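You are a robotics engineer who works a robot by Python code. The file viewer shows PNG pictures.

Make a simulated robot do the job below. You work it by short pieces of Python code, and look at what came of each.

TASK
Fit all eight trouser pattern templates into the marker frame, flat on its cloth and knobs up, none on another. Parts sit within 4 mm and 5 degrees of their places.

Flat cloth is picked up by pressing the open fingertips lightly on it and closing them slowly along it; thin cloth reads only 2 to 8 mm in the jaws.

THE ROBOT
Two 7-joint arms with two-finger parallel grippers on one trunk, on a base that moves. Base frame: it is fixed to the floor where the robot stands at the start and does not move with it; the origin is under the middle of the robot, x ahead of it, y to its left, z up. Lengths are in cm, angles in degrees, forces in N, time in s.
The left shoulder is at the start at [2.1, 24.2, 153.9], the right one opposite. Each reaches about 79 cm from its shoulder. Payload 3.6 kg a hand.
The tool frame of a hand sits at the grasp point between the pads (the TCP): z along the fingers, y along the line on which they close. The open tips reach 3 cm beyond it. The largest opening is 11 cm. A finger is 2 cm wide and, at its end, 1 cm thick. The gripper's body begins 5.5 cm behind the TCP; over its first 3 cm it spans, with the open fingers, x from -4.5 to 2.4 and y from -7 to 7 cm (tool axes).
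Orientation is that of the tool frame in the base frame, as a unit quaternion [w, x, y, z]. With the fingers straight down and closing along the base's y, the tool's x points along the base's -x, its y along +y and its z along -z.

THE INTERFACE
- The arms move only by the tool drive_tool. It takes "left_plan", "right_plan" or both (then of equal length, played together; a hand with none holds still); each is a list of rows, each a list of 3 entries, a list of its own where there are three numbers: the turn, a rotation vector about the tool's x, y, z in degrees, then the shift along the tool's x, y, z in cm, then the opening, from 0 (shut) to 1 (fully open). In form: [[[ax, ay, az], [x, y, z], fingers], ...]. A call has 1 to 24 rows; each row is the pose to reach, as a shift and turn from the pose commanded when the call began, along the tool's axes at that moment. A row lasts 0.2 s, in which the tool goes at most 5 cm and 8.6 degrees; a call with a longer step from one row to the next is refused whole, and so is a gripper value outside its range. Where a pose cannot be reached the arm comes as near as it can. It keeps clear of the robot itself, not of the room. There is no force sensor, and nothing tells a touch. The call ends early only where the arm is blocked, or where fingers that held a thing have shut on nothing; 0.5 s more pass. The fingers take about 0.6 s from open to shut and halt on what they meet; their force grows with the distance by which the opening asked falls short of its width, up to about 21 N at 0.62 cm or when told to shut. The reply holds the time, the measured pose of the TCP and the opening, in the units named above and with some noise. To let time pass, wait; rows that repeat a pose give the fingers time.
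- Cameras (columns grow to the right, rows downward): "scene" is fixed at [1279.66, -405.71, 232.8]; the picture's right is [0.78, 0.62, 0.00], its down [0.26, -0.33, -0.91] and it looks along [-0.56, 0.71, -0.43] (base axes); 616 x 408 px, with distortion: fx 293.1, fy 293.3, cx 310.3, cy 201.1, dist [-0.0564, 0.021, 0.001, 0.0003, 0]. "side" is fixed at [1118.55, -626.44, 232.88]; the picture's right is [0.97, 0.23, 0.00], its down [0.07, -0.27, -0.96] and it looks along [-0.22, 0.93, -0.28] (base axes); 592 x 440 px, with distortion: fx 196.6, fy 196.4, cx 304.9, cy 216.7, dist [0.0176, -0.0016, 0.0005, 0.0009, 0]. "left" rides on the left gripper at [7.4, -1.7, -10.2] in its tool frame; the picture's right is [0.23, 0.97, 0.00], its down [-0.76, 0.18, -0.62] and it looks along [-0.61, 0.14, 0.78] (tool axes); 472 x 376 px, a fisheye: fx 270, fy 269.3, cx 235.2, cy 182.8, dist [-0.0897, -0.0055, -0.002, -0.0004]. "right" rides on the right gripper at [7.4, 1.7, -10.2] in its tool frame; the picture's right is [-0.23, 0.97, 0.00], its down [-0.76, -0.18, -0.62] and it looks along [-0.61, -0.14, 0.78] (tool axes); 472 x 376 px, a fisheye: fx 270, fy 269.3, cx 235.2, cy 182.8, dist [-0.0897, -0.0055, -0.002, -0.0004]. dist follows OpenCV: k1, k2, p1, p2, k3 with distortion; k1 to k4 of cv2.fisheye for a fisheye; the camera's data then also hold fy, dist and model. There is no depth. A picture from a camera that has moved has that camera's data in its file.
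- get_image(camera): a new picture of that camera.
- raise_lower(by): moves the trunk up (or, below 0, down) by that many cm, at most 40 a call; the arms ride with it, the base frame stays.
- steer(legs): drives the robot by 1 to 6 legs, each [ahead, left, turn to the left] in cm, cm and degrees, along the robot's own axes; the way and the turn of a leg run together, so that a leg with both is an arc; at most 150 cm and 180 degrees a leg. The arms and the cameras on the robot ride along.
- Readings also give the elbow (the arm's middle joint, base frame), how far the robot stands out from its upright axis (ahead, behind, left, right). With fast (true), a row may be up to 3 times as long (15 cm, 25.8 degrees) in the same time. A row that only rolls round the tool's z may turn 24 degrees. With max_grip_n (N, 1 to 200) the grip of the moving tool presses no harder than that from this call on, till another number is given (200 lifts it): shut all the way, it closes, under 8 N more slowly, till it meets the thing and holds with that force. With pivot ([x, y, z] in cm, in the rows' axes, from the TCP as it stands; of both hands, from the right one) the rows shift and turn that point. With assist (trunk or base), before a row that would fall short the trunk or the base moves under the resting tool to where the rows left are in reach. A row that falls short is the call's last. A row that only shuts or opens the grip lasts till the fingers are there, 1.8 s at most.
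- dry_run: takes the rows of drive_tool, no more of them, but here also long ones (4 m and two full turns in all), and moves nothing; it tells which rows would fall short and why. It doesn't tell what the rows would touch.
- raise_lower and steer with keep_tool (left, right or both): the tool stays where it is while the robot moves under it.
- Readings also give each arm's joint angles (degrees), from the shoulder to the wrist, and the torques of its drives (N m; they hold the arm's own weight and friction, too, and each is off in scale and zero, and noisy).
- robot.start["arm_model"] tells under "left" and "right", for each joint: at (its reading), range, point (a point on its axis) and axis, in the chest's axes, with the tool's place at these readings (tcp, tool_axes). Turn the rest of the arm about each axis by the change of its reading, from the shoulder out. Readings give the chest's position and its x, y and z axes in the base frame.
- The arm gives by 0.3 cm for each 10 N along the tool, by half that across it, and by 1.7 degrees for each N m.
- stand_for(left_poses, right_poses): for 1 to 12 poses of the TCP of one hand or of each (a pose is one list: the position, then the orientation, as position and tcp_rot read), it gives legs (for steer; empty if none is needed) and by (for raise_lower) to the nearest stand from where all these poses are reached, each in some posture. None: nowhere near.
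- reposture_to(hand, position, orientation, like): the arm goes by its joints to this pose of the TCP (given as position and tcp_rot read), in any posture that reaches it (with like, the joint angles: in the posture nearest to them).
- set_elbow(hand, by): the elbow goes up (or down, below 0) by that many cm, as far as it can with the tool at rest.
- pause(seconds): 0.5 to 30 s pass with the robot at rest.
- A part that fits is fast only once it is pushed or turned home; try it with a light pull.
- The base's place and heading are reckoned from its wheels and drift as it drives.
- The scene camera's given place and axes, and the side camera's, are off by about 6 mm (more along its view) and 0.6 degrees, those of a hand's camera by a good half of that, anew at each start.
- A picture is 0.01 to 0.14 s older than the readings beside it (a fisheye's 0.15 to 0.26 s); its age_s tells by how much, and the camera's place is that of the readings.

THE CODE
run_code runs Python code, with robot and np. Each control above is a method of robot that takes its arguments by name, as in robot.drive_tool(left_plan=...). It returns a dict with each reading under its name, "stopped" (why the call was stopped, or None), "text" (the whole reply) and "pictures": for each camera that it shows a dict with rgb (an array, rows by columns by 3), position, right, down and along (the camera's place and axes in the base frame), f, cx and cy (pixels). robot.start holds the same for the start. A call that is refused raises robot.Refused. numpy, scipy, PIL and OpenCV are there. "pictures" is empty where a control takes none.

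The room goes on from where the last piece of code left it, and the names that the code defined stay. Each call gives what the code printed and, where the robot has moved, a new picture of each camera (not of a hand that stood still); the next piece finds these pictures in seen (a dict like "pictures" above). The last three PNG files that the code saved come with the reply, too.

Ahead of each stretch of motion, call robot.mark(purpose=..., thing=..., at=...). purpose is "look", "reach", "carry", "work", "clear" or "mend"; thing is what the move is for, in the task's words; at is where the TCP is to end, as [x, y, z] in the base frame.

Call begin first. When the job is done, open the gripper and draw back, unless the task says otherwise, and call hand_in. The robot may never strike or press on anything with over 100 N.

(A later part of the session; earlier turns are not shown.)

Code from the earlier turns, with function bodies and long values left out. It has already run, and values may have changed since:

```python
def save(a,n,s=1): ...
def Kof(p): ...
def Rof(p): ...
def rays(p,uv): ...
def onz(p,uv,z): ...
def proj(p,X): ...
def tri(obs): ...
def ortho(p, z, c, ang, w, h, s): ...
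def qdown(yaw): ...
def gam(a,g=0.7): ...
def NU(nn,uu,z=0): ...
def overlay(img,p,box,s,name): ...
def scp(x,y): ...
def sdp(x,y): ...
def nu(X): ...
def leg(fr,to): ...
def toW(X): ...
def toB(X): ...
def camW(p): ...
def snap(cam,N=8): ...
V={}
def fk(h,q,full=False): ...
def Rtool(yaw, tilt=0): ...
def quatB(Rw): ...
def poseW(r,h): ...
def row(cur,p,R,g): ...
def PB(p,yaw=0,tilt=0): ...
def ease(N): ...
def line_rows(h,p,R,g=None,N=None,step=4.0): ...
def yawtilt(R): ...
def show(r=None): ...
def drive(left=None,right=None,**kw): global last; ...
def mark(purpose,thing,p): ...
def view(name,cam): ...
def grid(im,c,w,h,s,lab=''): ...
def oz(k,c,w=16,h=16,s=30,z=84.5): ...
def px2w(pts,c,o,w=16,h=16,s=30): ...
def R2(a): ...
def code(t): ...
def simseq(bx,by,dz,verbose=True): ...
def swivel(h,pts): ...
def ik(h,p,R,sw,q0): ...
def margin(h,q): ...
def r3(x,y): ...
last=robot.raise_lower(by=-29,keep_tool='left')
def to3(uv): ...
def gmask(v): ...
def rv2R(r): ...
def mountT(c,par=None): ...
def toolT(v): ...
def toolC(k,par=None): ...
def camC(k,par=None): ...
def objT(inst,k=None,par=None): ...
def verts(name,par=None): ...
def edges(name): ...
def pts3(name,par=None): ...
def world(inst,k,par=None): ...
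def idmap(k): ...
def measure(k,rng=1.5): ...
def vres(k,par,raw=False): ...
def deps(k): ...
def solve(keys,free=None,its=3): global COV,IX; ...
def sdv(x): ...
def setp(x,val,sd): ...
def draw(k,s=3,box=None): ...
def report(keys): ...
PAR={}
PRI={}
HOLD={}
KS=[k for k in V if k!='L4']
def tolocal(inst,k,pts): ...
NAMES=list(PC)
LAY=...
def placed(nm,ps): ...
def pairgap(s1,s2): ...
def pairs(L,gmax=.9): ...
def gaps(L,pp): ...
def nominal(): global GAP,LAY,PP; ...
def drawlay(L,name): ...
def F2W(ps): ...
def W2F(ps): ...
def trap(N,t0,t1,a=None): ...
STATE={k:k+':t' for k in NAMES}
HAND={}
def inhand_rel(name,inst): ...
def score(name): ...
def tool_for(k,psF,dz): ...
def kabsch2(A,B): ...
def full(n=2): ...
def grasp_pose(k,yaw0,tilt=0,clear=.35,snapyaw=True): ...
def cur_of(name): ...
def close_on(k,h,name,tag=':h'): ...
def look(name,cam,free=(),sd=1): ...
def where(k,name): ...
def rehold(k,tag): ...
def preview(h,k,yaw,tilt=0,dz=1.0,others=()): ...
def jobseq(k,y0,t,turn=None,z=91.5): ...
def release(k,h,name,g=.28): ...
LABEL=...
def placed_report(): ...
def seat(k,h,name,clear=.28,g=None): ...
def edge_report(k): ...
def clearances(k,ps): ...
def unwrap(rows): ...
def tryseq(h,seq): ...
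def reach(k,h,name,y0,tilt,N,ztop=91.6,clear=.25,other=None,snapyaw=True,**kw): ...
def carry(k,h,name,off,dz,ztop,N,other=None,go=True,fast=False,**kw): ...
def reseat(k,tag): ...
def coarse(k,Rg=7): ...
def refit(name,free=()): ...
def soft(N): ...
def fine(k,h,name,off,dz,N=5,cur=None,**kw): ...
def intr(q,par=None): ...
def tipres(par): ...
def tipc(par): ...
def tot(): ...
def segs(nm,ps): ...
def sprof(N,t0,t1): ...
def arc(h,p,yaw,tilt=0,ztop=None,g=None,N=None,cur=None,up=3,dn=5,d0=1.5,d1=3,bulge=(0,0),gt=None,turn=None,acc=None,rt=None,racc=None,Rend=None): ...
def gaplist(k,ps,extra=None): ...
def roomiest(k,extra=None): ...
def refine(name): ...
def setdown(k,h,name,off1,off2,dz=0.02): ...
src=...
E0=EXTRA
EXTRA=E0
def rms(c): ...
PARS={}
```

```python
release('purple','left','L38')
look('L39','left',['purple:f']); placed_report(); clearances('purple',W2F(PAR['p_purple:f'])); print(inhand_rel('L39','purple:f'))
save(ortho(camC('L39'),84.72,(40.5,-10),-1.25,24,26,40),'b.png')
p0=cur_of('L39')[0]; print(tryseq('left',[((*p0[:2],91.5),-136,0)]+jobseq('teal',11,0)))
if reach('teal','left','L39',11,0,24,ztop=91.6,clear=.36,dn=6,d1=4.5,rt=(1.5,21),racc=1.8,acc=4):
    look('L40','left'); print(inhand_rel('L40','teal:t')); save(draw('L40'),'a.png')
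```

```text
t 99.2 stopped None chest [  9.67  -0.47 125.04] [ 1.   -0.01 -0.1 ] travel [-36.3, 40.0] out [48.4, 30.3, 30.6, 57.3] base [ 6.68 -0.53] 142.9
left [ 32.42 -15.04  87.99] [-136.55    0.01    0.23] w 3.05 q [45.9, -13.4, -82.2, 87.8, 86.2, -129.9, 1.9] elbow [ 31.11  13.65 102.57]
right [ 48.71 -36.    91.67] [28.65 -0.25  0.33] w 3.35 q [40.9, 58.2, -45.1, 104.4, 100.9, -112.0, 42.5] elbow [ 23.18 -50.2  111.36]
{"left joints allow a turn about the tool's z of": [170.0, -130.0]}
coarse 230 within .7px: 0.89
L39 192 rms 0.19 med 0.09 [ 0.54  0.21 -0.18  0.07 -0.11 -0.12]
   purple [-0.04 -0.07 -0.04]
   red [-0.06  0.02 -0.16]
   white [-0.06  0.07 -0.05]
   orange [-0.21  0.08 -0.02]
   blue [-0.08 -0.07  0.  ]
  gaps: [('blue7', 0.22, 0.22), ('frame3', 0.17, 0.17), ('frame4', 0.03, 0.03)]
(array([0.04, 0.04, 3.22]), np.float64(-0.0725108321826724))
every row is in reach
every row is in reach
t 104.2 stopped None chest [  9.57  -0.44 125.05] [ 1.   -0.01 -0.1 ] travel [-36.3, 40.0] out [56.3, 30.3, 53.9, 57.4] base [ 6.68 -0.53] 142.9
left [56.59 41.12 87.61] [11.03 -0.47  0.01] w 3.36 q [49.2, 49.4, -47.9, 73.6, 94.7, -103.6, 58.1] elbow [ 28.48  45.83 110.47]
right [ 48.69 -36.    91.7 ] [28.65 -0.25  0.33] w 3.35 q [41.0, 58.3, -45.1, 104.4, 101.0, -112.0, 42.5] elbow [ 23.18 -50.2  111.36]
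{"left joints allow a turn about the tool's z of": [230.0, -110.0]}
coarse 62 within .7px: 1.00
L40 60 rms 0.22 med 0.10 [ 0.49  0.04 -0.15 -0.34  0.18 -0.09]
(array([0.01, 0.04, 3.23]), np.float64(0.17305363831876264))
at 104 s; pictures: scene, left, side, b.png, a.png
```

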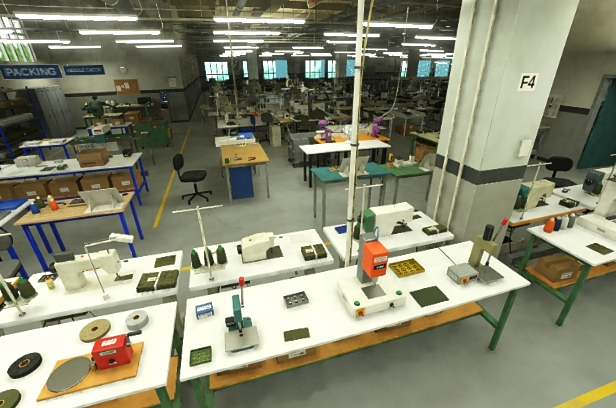

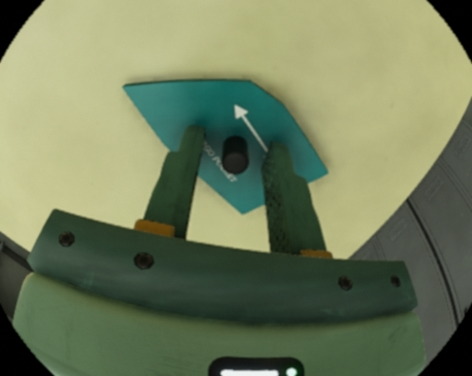

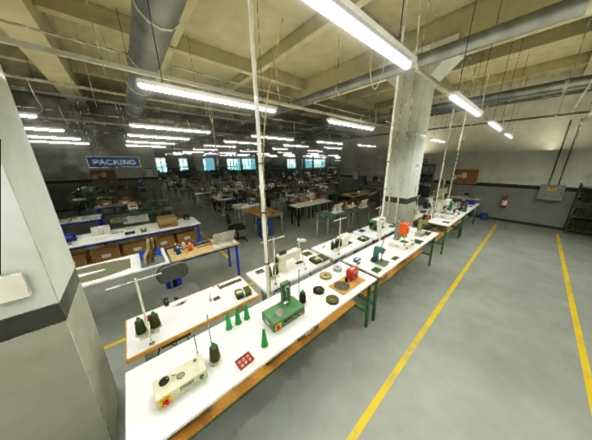

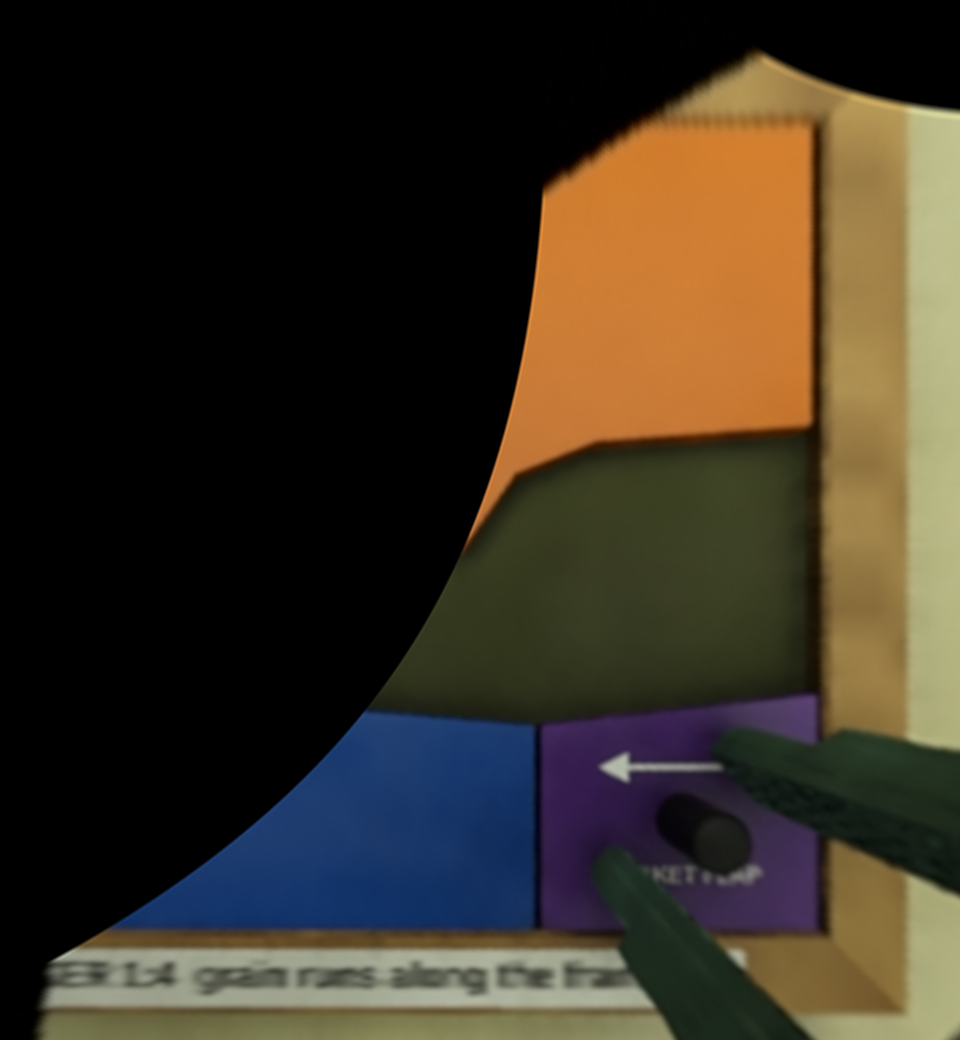

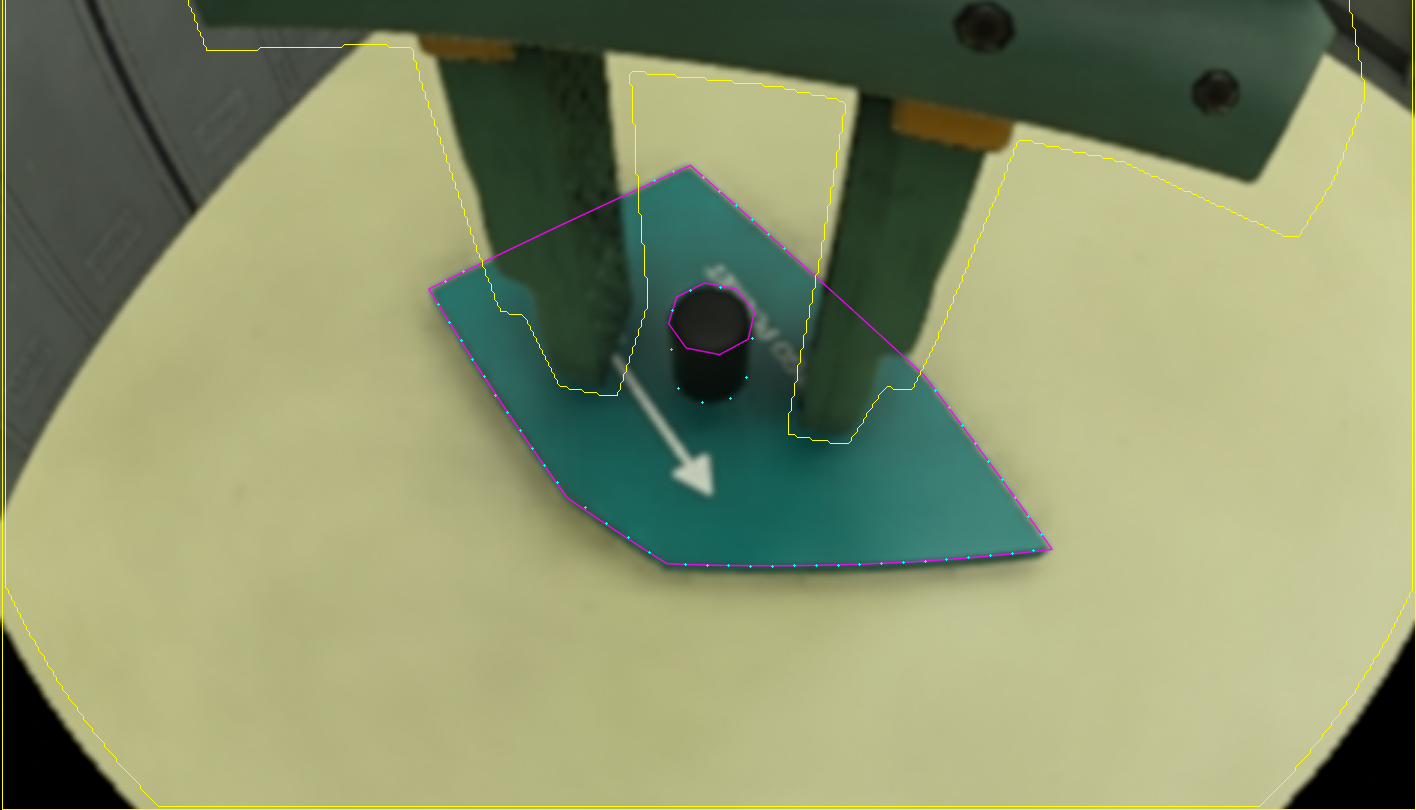

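```python
LABEL['teal']='teal template (cargo pocket)'
refine('L40')
close_on('teal','left','L40')
view('L41','left'); V['L41']['inst']=[i for i in STATE.values()]; V['L41']['T0']=toolC('L40'); setp('v_L41',np.zeros(6),np.array([.03,.03,.04,.05,.05,.1])); refit('L41',['teal:h']); KS.append('L41'); where('teal','L41'); print(inhand_rel('L41','teal:h'))
off=roomiest('teal')
def rehold(k,tag,sd=(.2,.2,3,.3,1,1)):
    o=STATE[k]; i=k+tag; HOLD[i]=HOLD[o]; HAND[i]=HAND[o]; STATE[k]=i; setp('p_'+i,PAR['p_'+o],np.array(sd))
if last['stopped'] is None and 1.1<last['left_gripper_width']<1.4:
    if carry('teal','left','L41',off,1.25,92.0,24,turn=-147,rt=(1,21),racc=2.4,dn=5,d1=3.5,acc=5):
        rehold('teal',':h2',(.05,.05,1,.04,.3,.3)); look('L42','left',['teal:h2']); clearances('teal',where('teal','L42')); save(draw('L42'),'a.png')
```

```text
z [83.79  0.55  1.04  0.37  1.75  0.66]
frame [34.2  20.1   2.04  1.98  1.97]
p_frame [ 40.49  -1.44 -91.27]
m_left [-0.12  0.23  0.68  0.52  0.35  0.32]
m_right [-0.38 -0.26  0.01 -0.06 -0.09 -0.28]
tip [0.92 5.55 2.92]
[0.14 0.12]
   purple [-0.03 -0.06 -0.02]
   red [-0.06  0.02 -0.15]
   white [-0.06  0.08 -0.07]
   orange [-0.19  0.1   0.02]
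   blue [-0.08 -0.08  0.02]
t 104.8 stopped None chest [  9.58  -0.42 125.05] [ 1.   -0.01 -0.1 ] travel [-36.3, 40.0] out [56.2, 30.3, 54.0, 57.3] base [ 6.68 -0.53] 142.9
left [56.57 41.16 87.61] [10.92 -0.25  0.06] w 1.28 q [49.0, 49.6, -47.8, 73.9, 94.6, -103.4, 58.2] elbow [ 28.24  45.68 110.4 ]
right [ 48.68 -35.99  91.68] [28.54 -0.25  0.33] w 3.35 q [41.0, 58.3, -45.1, 104.4, 101.0, -112.0, 42.5] elbow [ 23.18 -50.2  111.36]
{"left joints allow a turn about the tool's z of": [230.0, -110.0]}
coarse 61 within .7px: 1.00
L41 51 rms 0.08 med 0.06 [ 0. -0. -0. -0. -0. -0.]
teal off place [-55.38  17.1  148.72] above cloth -0.38 slope [-0.11  0.34] hold [-0.01  0.05  0.32 -3.25  0.34  0.11]
(array([0.02, 0.03, 3.25]), np.float64(0.3598341809898358))
teal roomiest [-0.12  0.01 -0.21] min gap 0.21
every row is in reach
t 109.8 stopped None chest [  9.59  -0.43 125.1 ] [ 1.   -0.01 -0.1 ] travel [-36.3, 40.0] out [48.3, 30.3, 30.5, 57.3] base [ 6.68 -0.53] 142.9
left [ 38.27 -13.84  89.14] [-137.7    -0.01   -0.23] w 1.28 q [49.5, -12.2, -75.8, 82.6, 87.8, -129.8, -7.7] elbow [ 33.04  14.56 103.77]
right [ 48.71 -36.    91.68] [28.65 -0.25  0.33] w 3.35 q [40.9, 58.2, -45.1, 104.4, 101.0, -112.0, 42.5] elbow [ 23.18 -50.2  111.36]
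{"left joints allow a turn about the tool's z of": [160.0, -180.0]}
coarse 302 within .7px: 0.88
L42 220 rms 0.22 med 0.10 [ 0.5   0.02  0.08 -0.13  0.16  0.03]
teal off place [-0.07 -0.04 -0.09] above cloth 1.29 slope [-0.03 -0.36] hold [-0.    0.06  0.4  -3.25  0.27  0.2 ]
  gaps: [('orange3', 0.31, 0.3), ('orange4', 0.31, 0.3), ('orange5', 0.28, 0.29), ('blue0', 0.19, 0.17), ('purple1', 0.15, 0.16), ('frame3', 0.19, 0.17)]
at 110 s; pictures: scene, left, side, a.png
```

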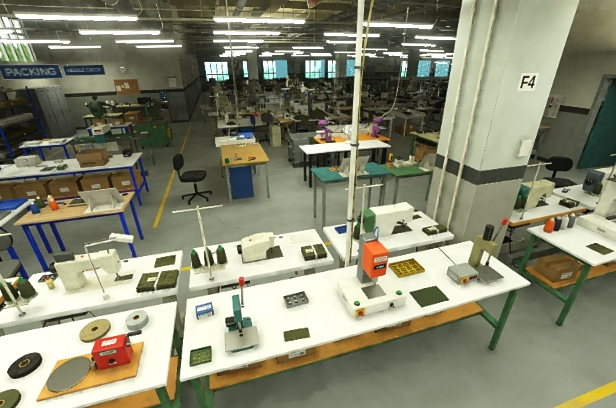

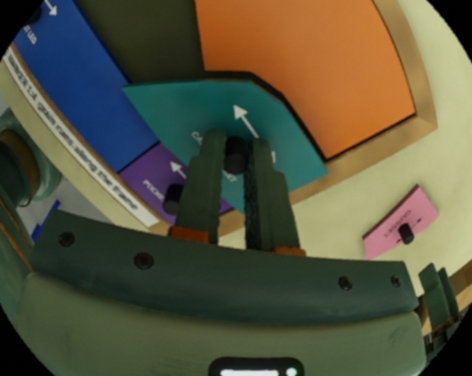

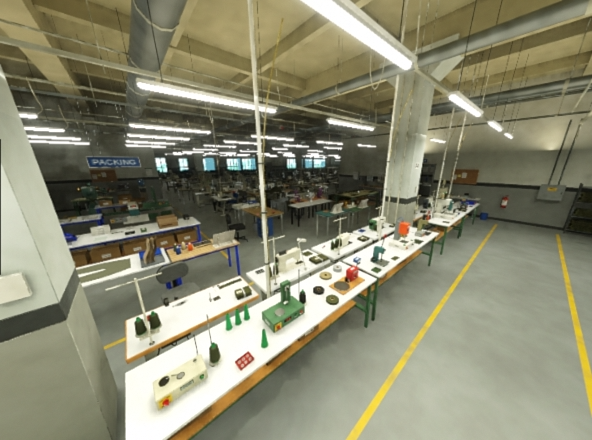

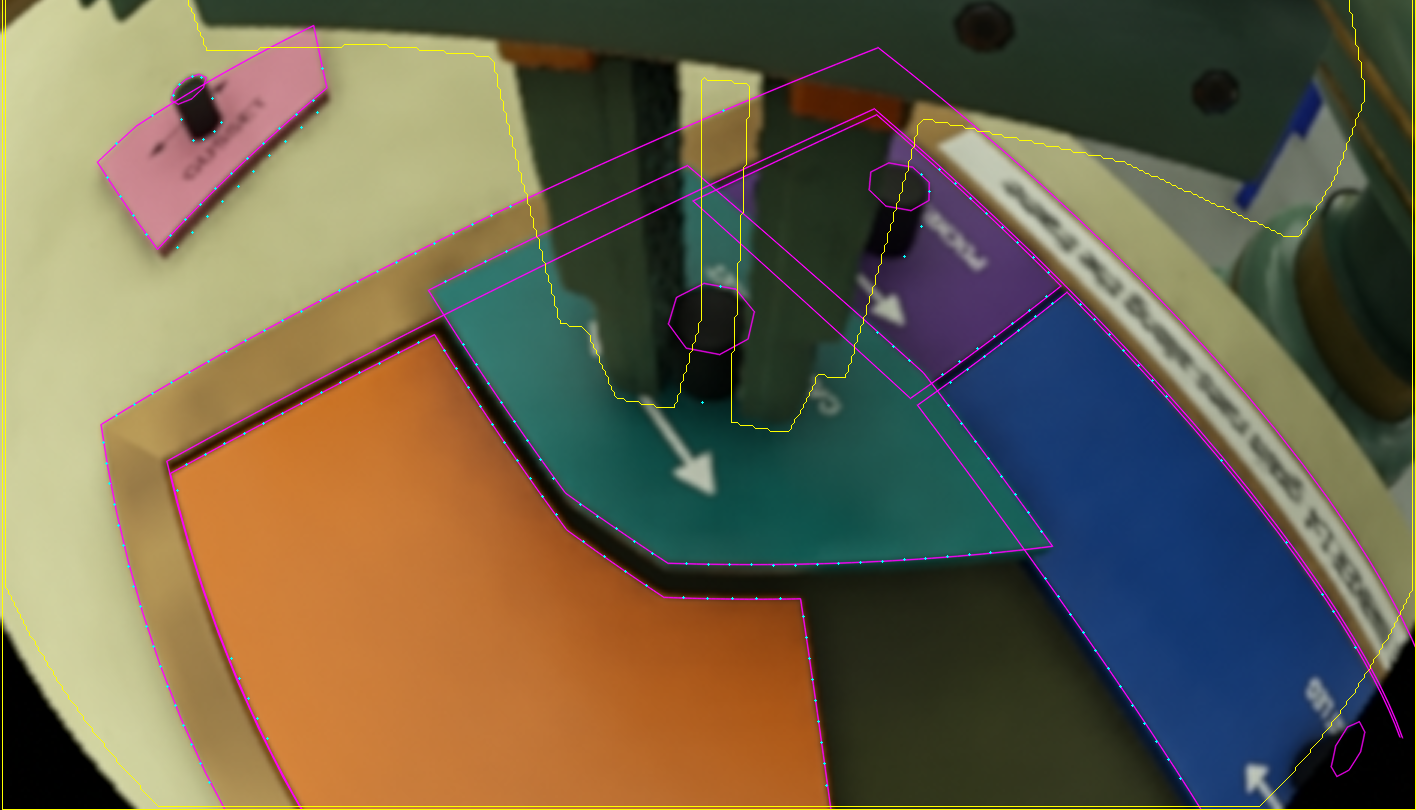

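```python
setdown('teal','left','L42',[-.1,0,-.1],[.13,-.04,0],dz=0.03)
rehold('teal',':h3',(.1,.1,1,.05,.5,.5)); look('L43','left',['teal:h3']); KS.remove('L43'); clearances('teal',where('teal','L43'))
save(ortho(camC('L43'),84.72,(40.5,-10),-1.25,24,26,40),'a.png')
```

```text
t 111.0 stopped None chest [  9.57  -0.41 125.1 ] [ 1.   -0.01 -0.1 ] travel [-36.3, 40.0] out [48.3, 30.3, 30.5, 57.3] base [ 6.67 -0.52] 142.9
left [ 38.21 -13.88  88.  ] [-137.7    -0.11    0.01] w 1.28 q [48.5, -12.4, -76.3, 81.1, 84.5, -127.1, -10.2] elbow [ 32.39  14.04 103.61]
right [ 48.7  -35.98  91.69] [28.65 -0.24  0.21] w 3.35 q [40.9, 58.2, -45.1, 104.3, 100.9, -111.9, 42.4] elbow [ 23.82 -49.93 111.37]
{"left joints allow a turn about the tool's z of": [160.0, -120.0]}
torque change [-0.44  1.44 -0.78 -0.39 -0.01  0.    0.02]
coarse 319 within .7px: 0.86
L43 249 rms 0.25 med 0.11 [ 0.57  0.16 -0.05 -0.05  0.07 -0.12]
teal off place [ 0.05 -0.08 -0.18] above cloth -0.02 slope [0.01 0.11] hold [-0.    0.04  0.28 -3.26  0.3   0.21]
  gaps: [('orange3', 0.43, 0.42), ('orange4', 0.38, 0.38), ('orange5', 0.32, 0.34), ('blue0', 0.18, 0.15), ('purple1', 0.11, 0.11), ('frame3', 0.07, 0.04)]
at 111 s; pictures: scene, left, side, a.png
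```

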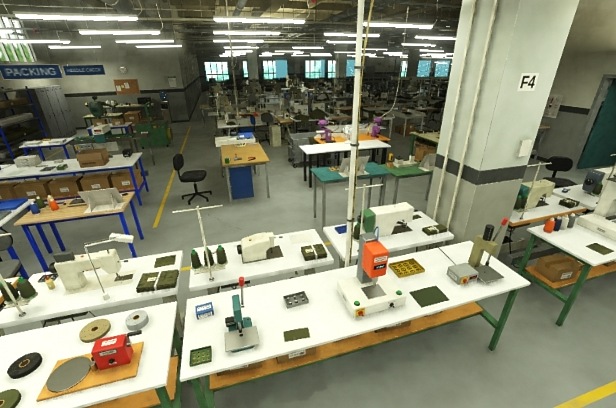

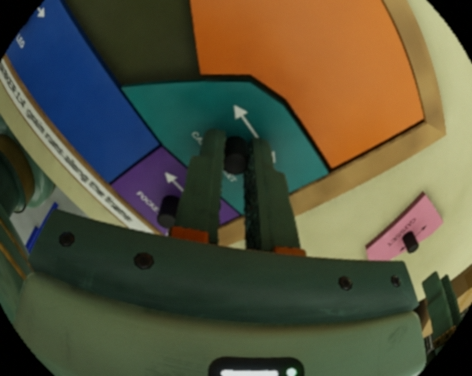

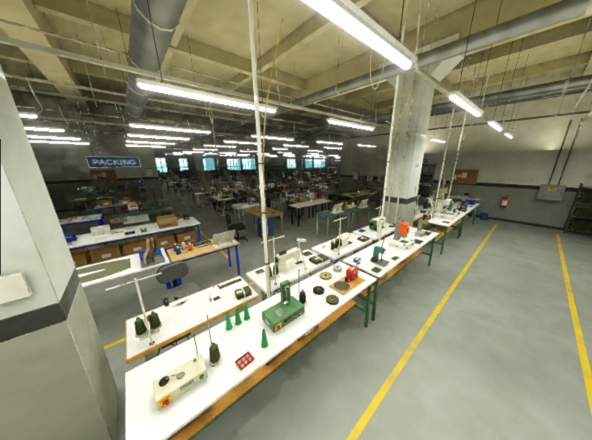

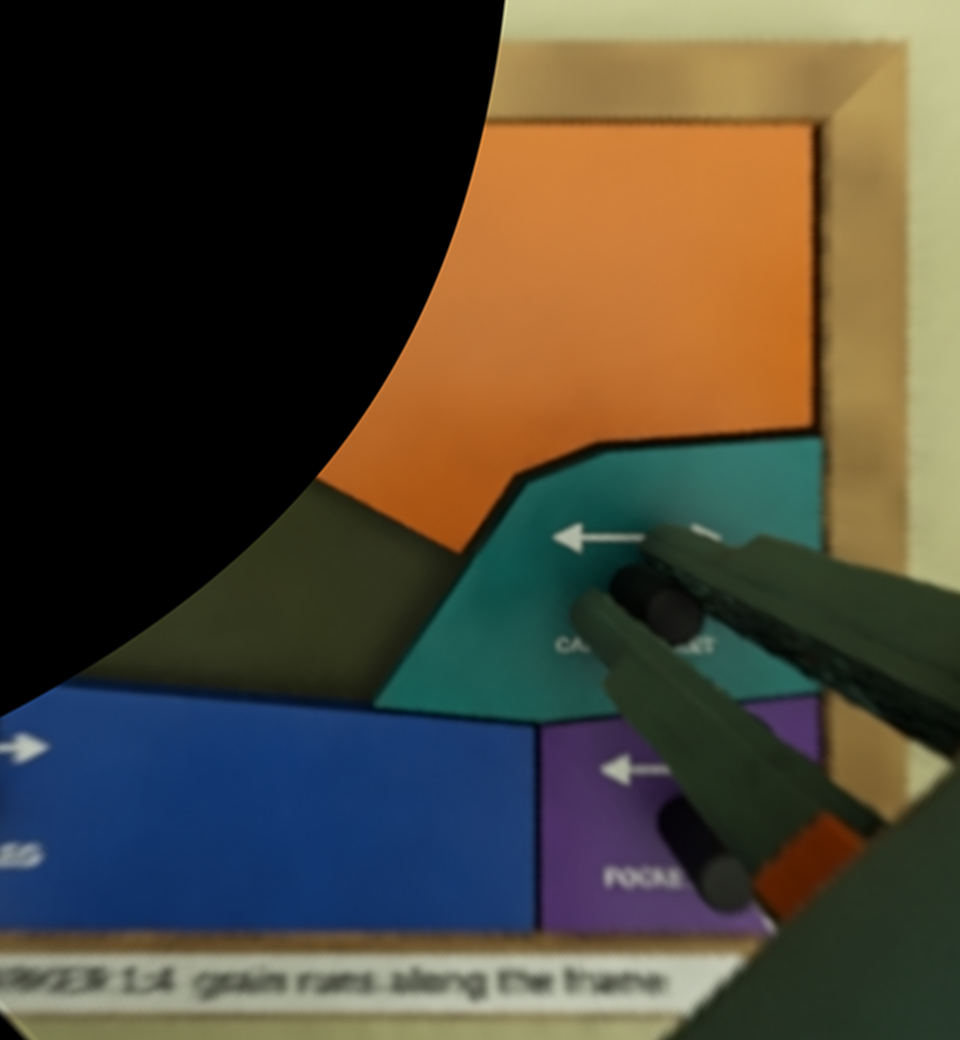

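```python
release('teal','left','L43')
look('L44','left',['teal:f']); placed_report(); clearances('teal',W2F(PAR['p_teal:f'])); print(inhand_rel('L44','teal:f'))
p0=cur_of('L44')[0]; print(tryseq('left',[((*p0[:2],91.5),-136,0)]+jobseq('yellow',-35,0)))
if reach('yellow','left','L44',-35,0,22,ztop=91.6,clear=.36,dn=6,d1=4.5,rt=(1.5,18),racc=3.5,acc=4):
    look('L45','left'); print(inhand_rel('L45','yellow:t')); save(draw('L45'),'a.png')
```

```text
t 111.6 stopped None chest [  9.56  -0.41 125.1 ] [ 1.   -0.01 -0.1 ] travel [-36.3, 40.0] out [48.3, 30.3, 30.5, 57.3] base [ 6.68 -0.53] 142.9
left [ 38.24 -13.9   87.98] [-137.7    -0.11    0.01] w 3.05 q [48.5, -12.4, -76.3, 81.0, 84.5, -127.0, -10.3] elbow [ 32.39  14.04 103.61]
right [ 48.69 -35.99  91.69] [28.65 -0.25  0.33] w 3.35 q [40.9, 58.2, -45.1, 104.4, 100.9, -112.0, 42.5] elbow [ 23.59 -50.14 111.06]
{"left joints allow a turn about the tool's z of": [160.0, -120.0]}
coarse 323 within .7px: 0.86
L44 260 rms 0.26 med 0.13 [ 0.57  0.14 -0.05 -0.05  0.1  -0.09]
   teal [ 0.08 -0.06 -0.08]
   purple [-0.03 -0.06 -0.02]
   red [-0.06  0.02 -0.15]
   white [-0.06  0.08 -0.07]
   orange [-0.19  0.1   0.02]
   blue [-0.08 -0.08  0.02]
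  gaps: [('orange3', 0.45, 0.44), ('orange4', 0.39, 0.38), ('orange5', 0.31, 0.33), ('blue0', 0.18, 0.16), ('purple1', 0.11, 0.12), ('frame3', 0.04, 0.02)]
(array([0.02, 0.01, 3.22]), np.float64(0.3777495948190648))
every row is in reach
every row is in reach
t 116.3 stopped None chest [  9.6   -0.43 125.  ] [ 1.   -0.01 -0.1 ] travel [-36.3, 40.0] out [48.3, 30.3, 59.2, 57.4] base [ 6.68 -0.53] 142.9
left [43.33 34.74 87.52] [-34.81   0.09   0.07] w 3.38 q [31.3, 65.7, -48.0, 113.1, 91.5, -97.7, 35.5] elbow [ 20.38  51.33 112.42]
right [ 48.69 -36.01  91.69] [28.54 -0.25  0.33] w 3.35 q [41.0, 58.3, -45.0, 104.5, 101.1, -112.1, 42.6] elbow [ 23.59 -50.14 111.06]
{"left joints allow a turn about the tool's z of": [200.0, -130.0]}
coarse 70 within .7px: 0.93
L45 73 rms 0.19 med 0.11 [ 0.45  0.22 -0.12  0.3  -0.06  0.1 ]
(array([-0.1 ,  0.05,  3.26]), np.float64(0.10723317135224875))
at 116 s; pictures: scene, left, side, a.png
```

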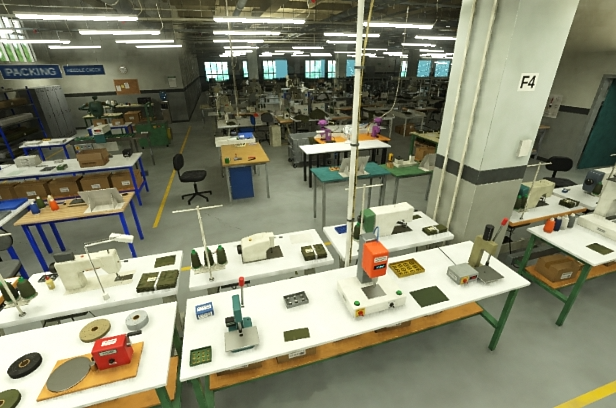

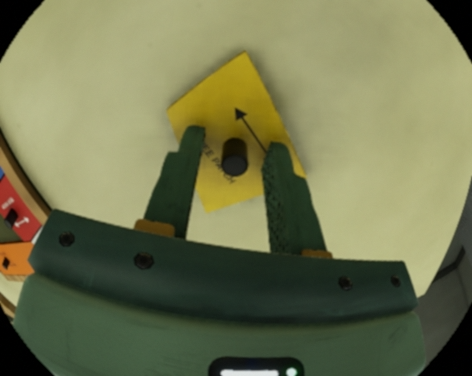

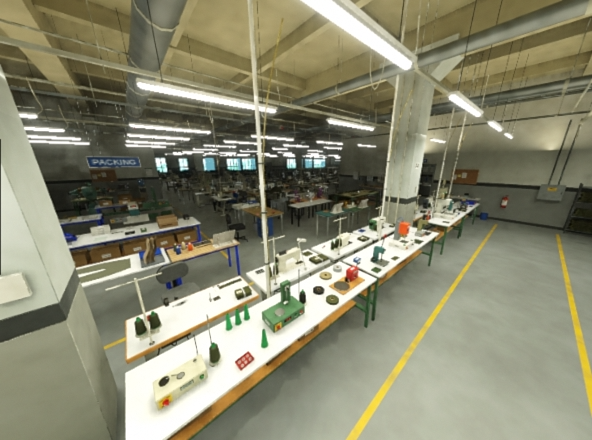

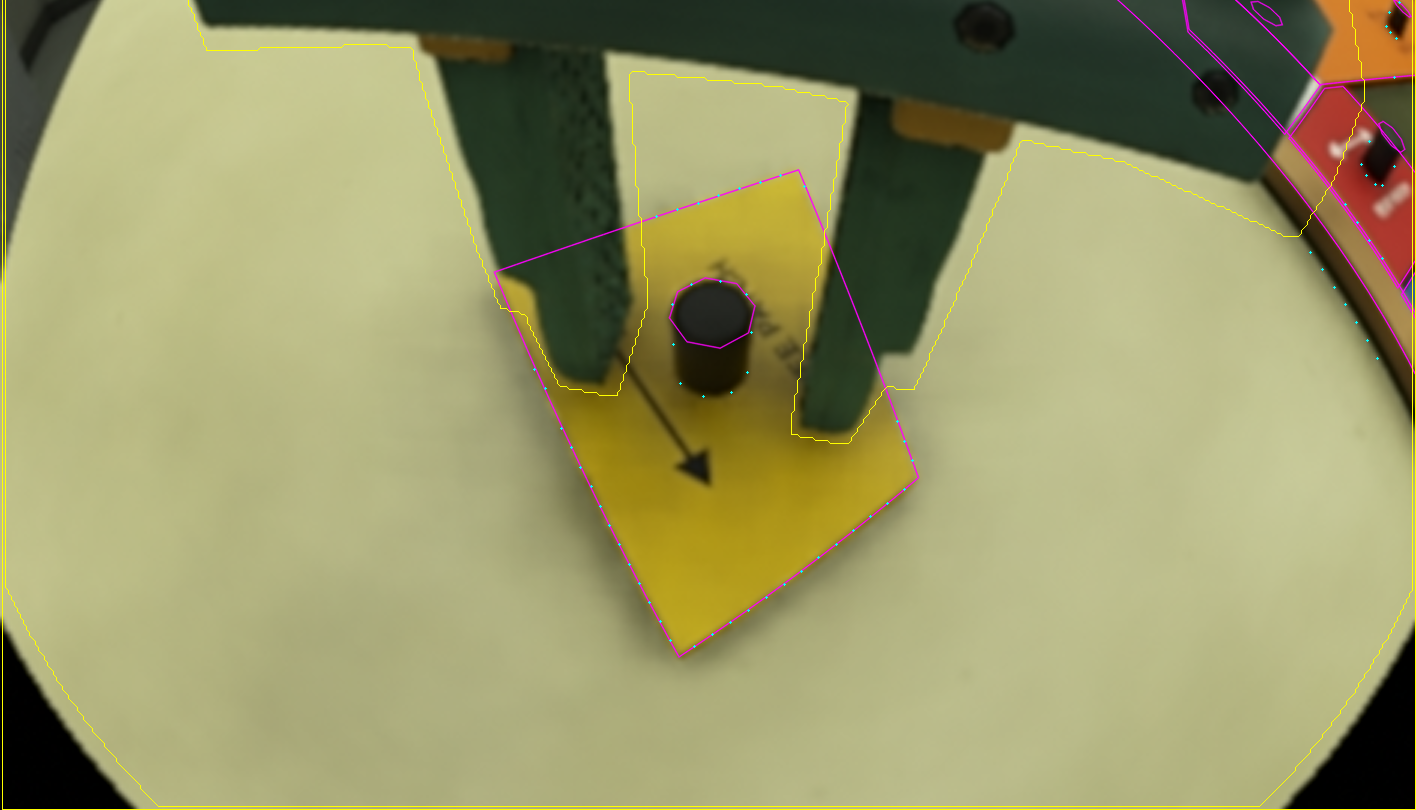

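```python
KS.remove('L42'); refine('L45')
def grip_look(k,h,prev,name):
    close_on(k,h,prev)
    view(name,h); V[name]['inst']=[i for i in STATE.values()]; V[name]['T0']=toolC(prev); setp('v_'+name,np.zeros(6),np.array([.04,.04,.05,.07,.07,.1])); refit(name,[k+':h']); KS.append(name); where(k,name); print(inhand_rel(name,k+':h'))
    return last['stopped'] is None and 1.1<last[h+'_gripper_width']<1.4
if grip_look('yellow','left','L45','L46'):
    ys=np.arange(-.5,.2,.01); yb=ys[np.argmax([gaplist('yellow',LAY['yellow']+[.6,y,0]).min() for y in ys])]; print(yb,gaplist('yellow',LAY['yellow']+[.6,yb,0]))
    if carry('yellow','left','L46',[.6,yb,0],1.15,92.0,20,turn=-102,rt=(1,16.5),racc=3,dn=5,d1=4,acc=5):
        rehold('yellow',':h2',(.05,.05,1,.04,.3,.3)); look('L47','left',['yellow:h2']); clearances('yellow',where('yellow','L47')); save(draw('L47'),'a.png')
```

```text
z [83.8   0.55  1.04  0.38  1.75  0.66]
frame [34.18 20.09  2.06  1.98  1.97]
p_frame [ 40.5   -1.44 -91.27]
m_left [-0.13  0.23  0.69  0.5   0.37  0.31]
m_right [-0.38 -0.26  0.   -0.07 -0.08 -0.27]
tip [0.92 5.54 2.92]
[0.15 0.12]
   teal [ 0.06 -0.07 -0.05]
   purple [-0.03 -0.08 -0.08]
   red [-0.05  0.01 -0.16]
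   white [-0.05  0.06 -0.05]
   orange [-0.2   0.07 -0.01]
   blue [-0.08 -0.08 -0.02]
t 116.9 stopped None chest [  9.61  -0.41 125.  ] [ 1.   -0.01 -0.1 ] travel [-36.3, 40.0] out [48.3, 30.3, 59.2, 57.4] base [ 6.68 -0.53] 142.9
left [43.36 34.76 87.52] [-34.4    0.03   0.16] w 1.29 q [31.4, 65.6, -48.0, 113.1, 91.6, -97.8, 36.0] elbow [ 20.38  51.33 112.42]
right [ 48.7  -35.98  91.69] [28.65 -0.25  0.33] w 3.35 q [41.0, 58.3, -45.0, 104.5, 101.1, -112.1, 42.6] elbow [ 23.59 -50.14 111.06]
{"left joints allow a turn about the tool's z of": [200.0, -130.0]}
coarse 75 within .7px: 0.91
L46 66 rms 0.21 med 0.10 [ 0.07  0.03 -0.01 -0.03 -0.02  0.35]
yellow off place [-31.13   2.09 101.44] above cloth -0.42 slope [ 0.29 -0.16] hold [ 0.14 -0.09 -0.66 -3.27 -0.13 -0.27]
(array([-0.16,  0.03,  3.27]), np.float64(-0.5017630567609501))
-0.1599999999999997 [0.31 0.28 0.8  0.78 0.29 0.28]
every row is in reach
t 121.2 stopped None chest [  9.61  -0.42 125.06] [ 1.   -0.01 -0.1 ] travel [-36.3, 40.0] out [48.3, 30.3, 37.1, 57.3] base [ 6.68 -0.53] 142.9
left [40.59  3.07 89.34] [-136.09   -0.22    0.13] w 1.29 q [45.7, 17.2, -68.4, 110.6, 95.6, -135.2, -8.1] elbow [ 32.56  30.15 101.99]
right [ 48.71 -36.    91.69] [28.65 -0.25  0.33] w 3.35 q [41.0, 58.3, -45.0, 104.4, 101.0, -112.0, 42.5] elbow [ 23.59 -50.14 111.06]
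{"left joints allow a turn about the tool's z of": [170.0, -180.0]}
coarse 320 within .7px: 0.90
L47 233 rms 0.20 med 0.09 [ 0.48  0.21  0.1   0.04  0.11 -0.09]
yellow off place [ 0.54 -0.13 -0.33] above cloth 1.28 slope [-0.04 -0.3 ] hold [ 0.14 -0.06 -0.82 -3.24 -0.24 -0.19]
  gaps: [('orange1', 0.26, 0.28), ('red4', 0.74, 0.75), ('blue1', 0.32, 0.26)]
at 121 s; pictures: scene, left, side, a.png
```

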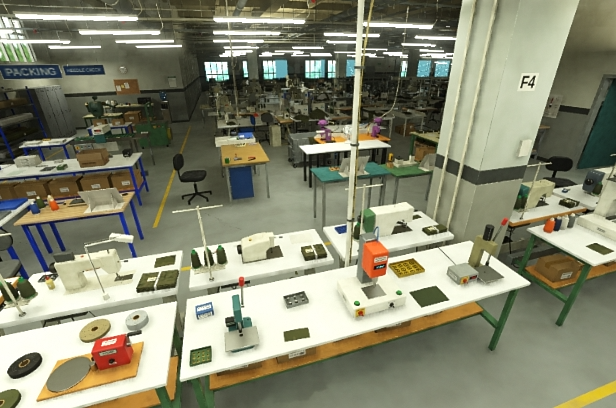

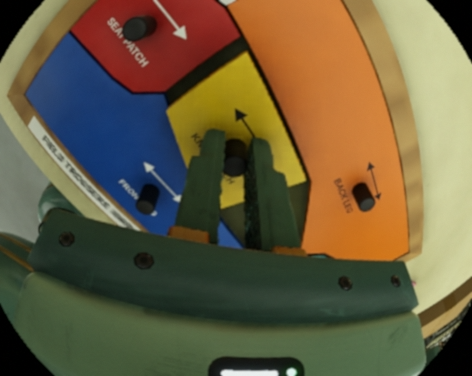

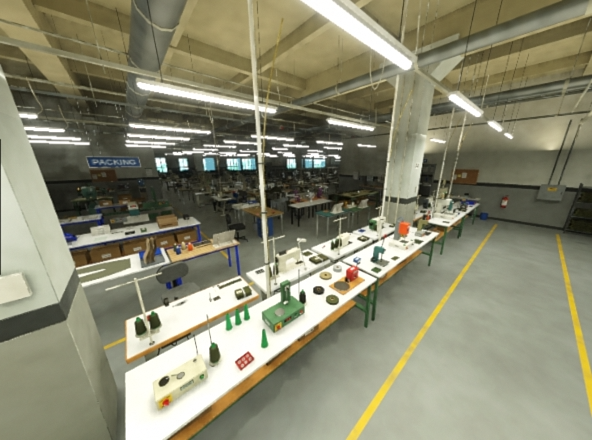

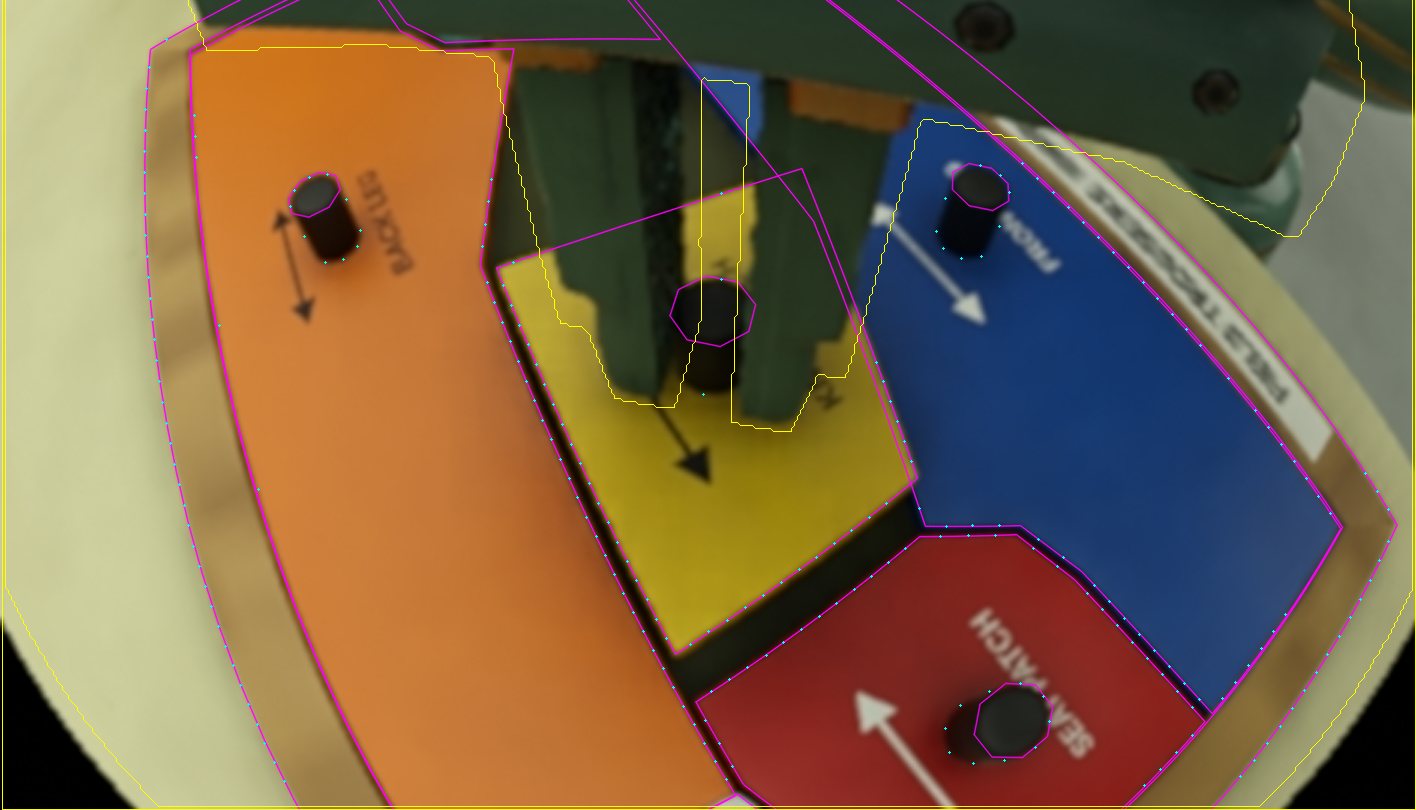

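```python
setdown('yellow','left','L47',[.35,-.1,0],[-.2,.02,0],dz=0.07)
rehold('yellow',':h3',(.1,.1,1,.05,.5,.5)); look('L48','left',['yellow:h3']); KS.remove('L48'); ps=where('yellow','L48'); clearances('yellow',ps)
roomiest('pink',{'yellow':ps})
save(ortho(camC('L48'),84.72,(40.5,5),-1.25,28,26,40),'a.png')
```

```text
t 122.3 stopped None chest [  9.6   -0.43 125.06] [ 1.   -0.01 -0.1 ] travel [-36.3, 40.0] out [48.3, 30.3, 37.7, 57.3] base [ 6.68 -0.53] 142.9
left [40.66  3.93 87.97] [-136.09   -0.11    0.12] w 1.29 q [43.7, 18.1, -67.5, 109.8, 92.3, -133.0, -11.9] elbow [ 31.56  30.79 101.67]
right [ 48.71 -36.    91.69] [28.54 -0.25  0.33] w 3.35 q [41.0, 58.3, -45.0, 104.4, 101.0, -112.0, 42.5] elbow [ 23.59 -50.14 111.06]
{"left joints allow a turn about the tool's z of": [160.0, -180.0]}
torque change [-0.76  0.48 -0.2  -0.54  0.07  0.   -0.01]
coarse 324 within .7px: 0.91
L48 247 rms 0.21 med 0.09 [ 0.6   0.06 -0.07  0.01  0.04 -0.03]
yellow off place [ 0.    0.   -0.27] above cloth -0.04 slope [-0.   -0.31] hold [ 0.17 -0.08 -0.77 -3.28 -0.26 -0.18]
  gaps: [('orange1', 0.18, 0.19), ('red4', 0.21, 0.21), ('blue1', 0.26, 0.21)]
pink roomiest [ 0.01 -0.07 -0.08] min gap 0.16
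at 122 s; pictures: scene, left, side, a.png
```

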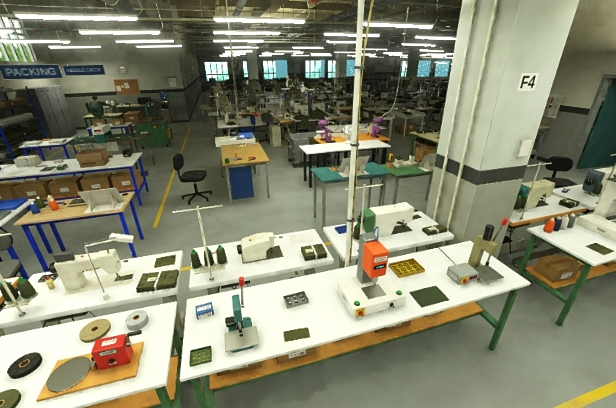

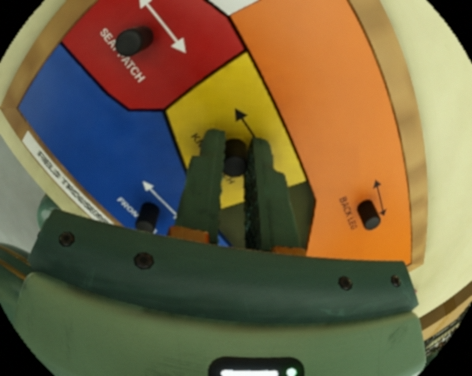

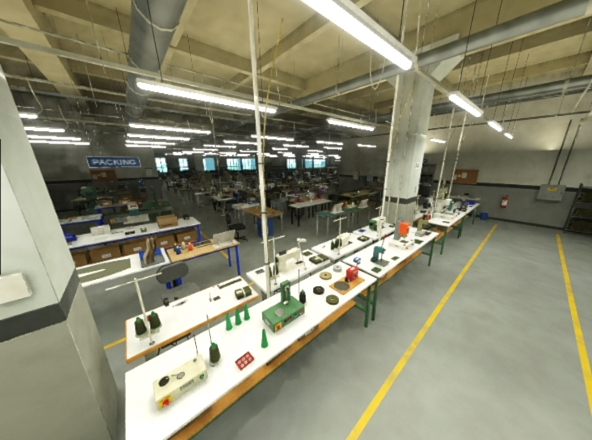

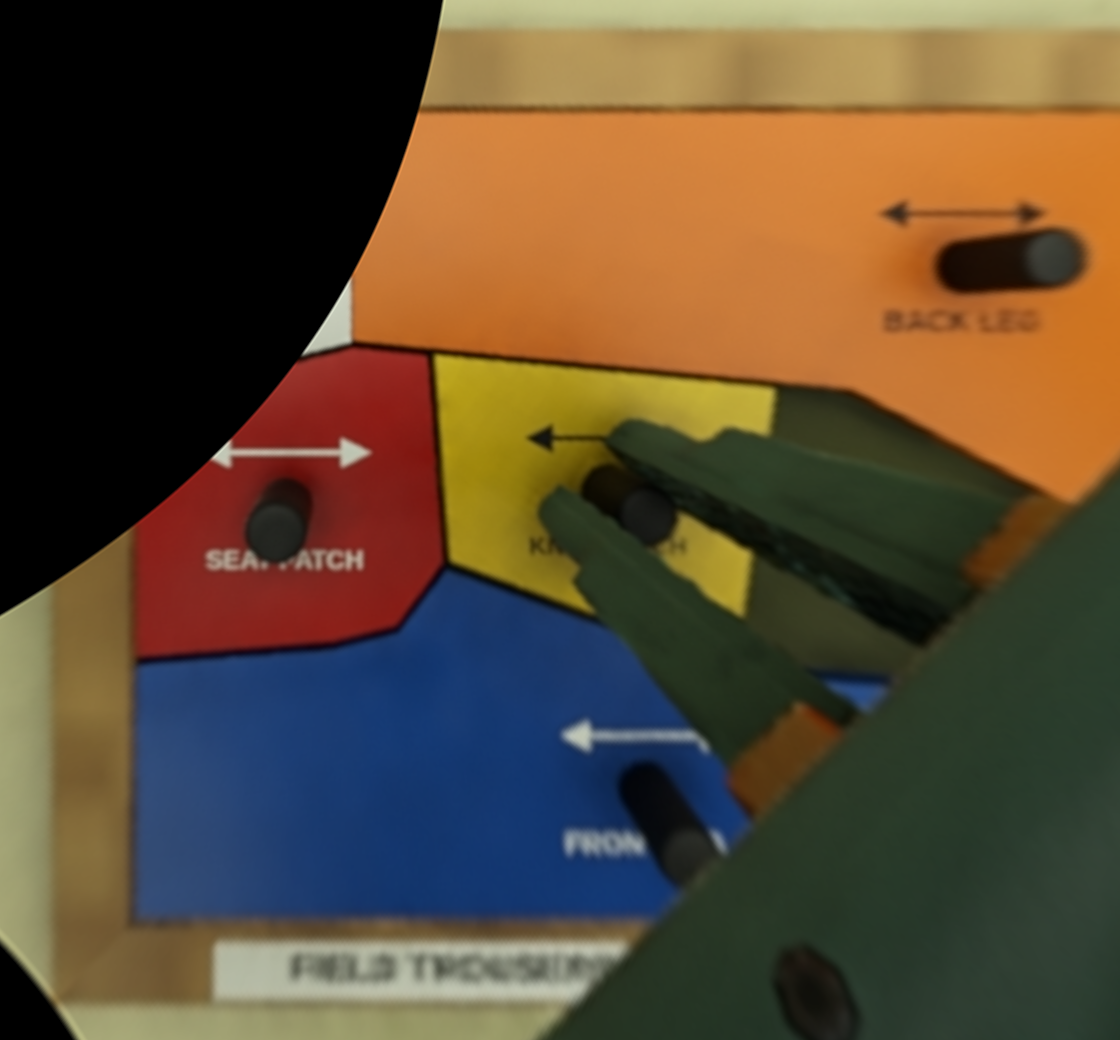

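```python
fine('yellow','left','L48',[-.19,.03,-.1],0.02,N=3)
look('L49','left',['yellow:h3']); KS.remove('L49'); ps=where('yellow','L49'); clearances('yellow',ps)
release('yellow','left','L49')
look('L50','left',['yellow:f']); placed_report(); clearances('yellow',W2F(PAR['p_yellow:f'])); roomiest('pink')
done=[k for k in NAMES if k!='pink']
save(np.hstack([preview('right','pink',y,0,1,done) for y in(-1,44,89)]),'b.png')
save(ortho(camC('L50'),84.72,(40.5,5),-1.25,28,26,40),'a.png')
```

```text
move [0.02 0.16 0.05] [-0.07  0.18 -0.06]
t 123.1 stopped None chest [  9.61  -0.47 125.06] [ 1.   -0.01 -0.1 ] travel [-36.3, 40.0] out [48.3, 30.3, 37.8, 57.4] base [ 6.67 -0.53] 142.9
left [40.69  3.97 88.  ] [-136.09   -0.44    0.37] w 1.29 q [43.6, 18.3, -67.5, 110.1, 91.8, -132.9, -11.9] elbow [ 31.3   30.81 101.59]
right [ 48.7  -36.04  91.67] [28.54 -0.25  0.33] w 3.35 q [41.0, 58.3, -45.0, 104.4, 101.0, -112.0, 42.5] elbow [ 23.59 -50.14 111.06]
{"left joints allow a turn about the tool's z of": [160.0, -180.0]}
coarse 333 within .7px: 0.92
L49 241 rms 0.26 med 0.10 [ 0.57  0.24 -0.14 -0.15  0.17 -0.02]
yellow off place [-0.18  0.05 -0.22] above cloth 0.00 slope [0.05 0.11] hold [ 0.17 -0.08 -0.76 -3.28 -0.26 -0.2 ]
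  gaps: [('orange1', 0.15, 0.15), ('red4', 0.03, 0.04), ('blue1', 0.24, 0.2)]
t 123.7 stopped None chest [  9.61  -0.42 125.06] [ 1.   -0.01 -0.1 ] travel [-36.3, 40.0] out [48.3, 30.3, 38.0, 57.3] base [ 6.67 -0.52] 142.9
left [40.63  4.06 88.05] [-135.63   -0.44    0.26] w 3.09 q [43.6, 18.6, -67.5, 110.4, 92.0, -132.9, -11.5] elbow [ 31.6   31.13 101.53]
right [ 48.72 -35.98  91.68] [28.65 -0.25  0.33] w 3.35 q [41.0, 58.3, -45.0, 104.4, 101.0, -112.0, 42.5] elbow [ 23.53 -49.96 111.24]
{"left joints allow a turn about the tool's z of": [160.0, -180.0]}
coarse 319 within .7px: 0.92
L50 252 rms 0.27 med 0.13 [ 0.58  0.05 -0.1  -0.26  0.06 -0.08]
   teal [ 0.06 -0.07 -0.05]
   yellow [-0.18  0.03 -0.42]
   purple [-0.03 -0.08 -0.08]
   red [-0.05  0.01 -0.16]
   white [-0.05  0.06 -0.05]
   orange [-0.2   0.07 -0.01]
   blue [-0.08 -0.08 -0.02]
  gaps: [('orange1', 0.16, 0.19), ('red4', 0.02, 0.04), ('blue1', 0.22, 0.16)]
pink roomiest [-0.1  -0.05 -0.01] min gap 0.17
at 124 s; pictures: scene, left, side, b.png, a.png
```

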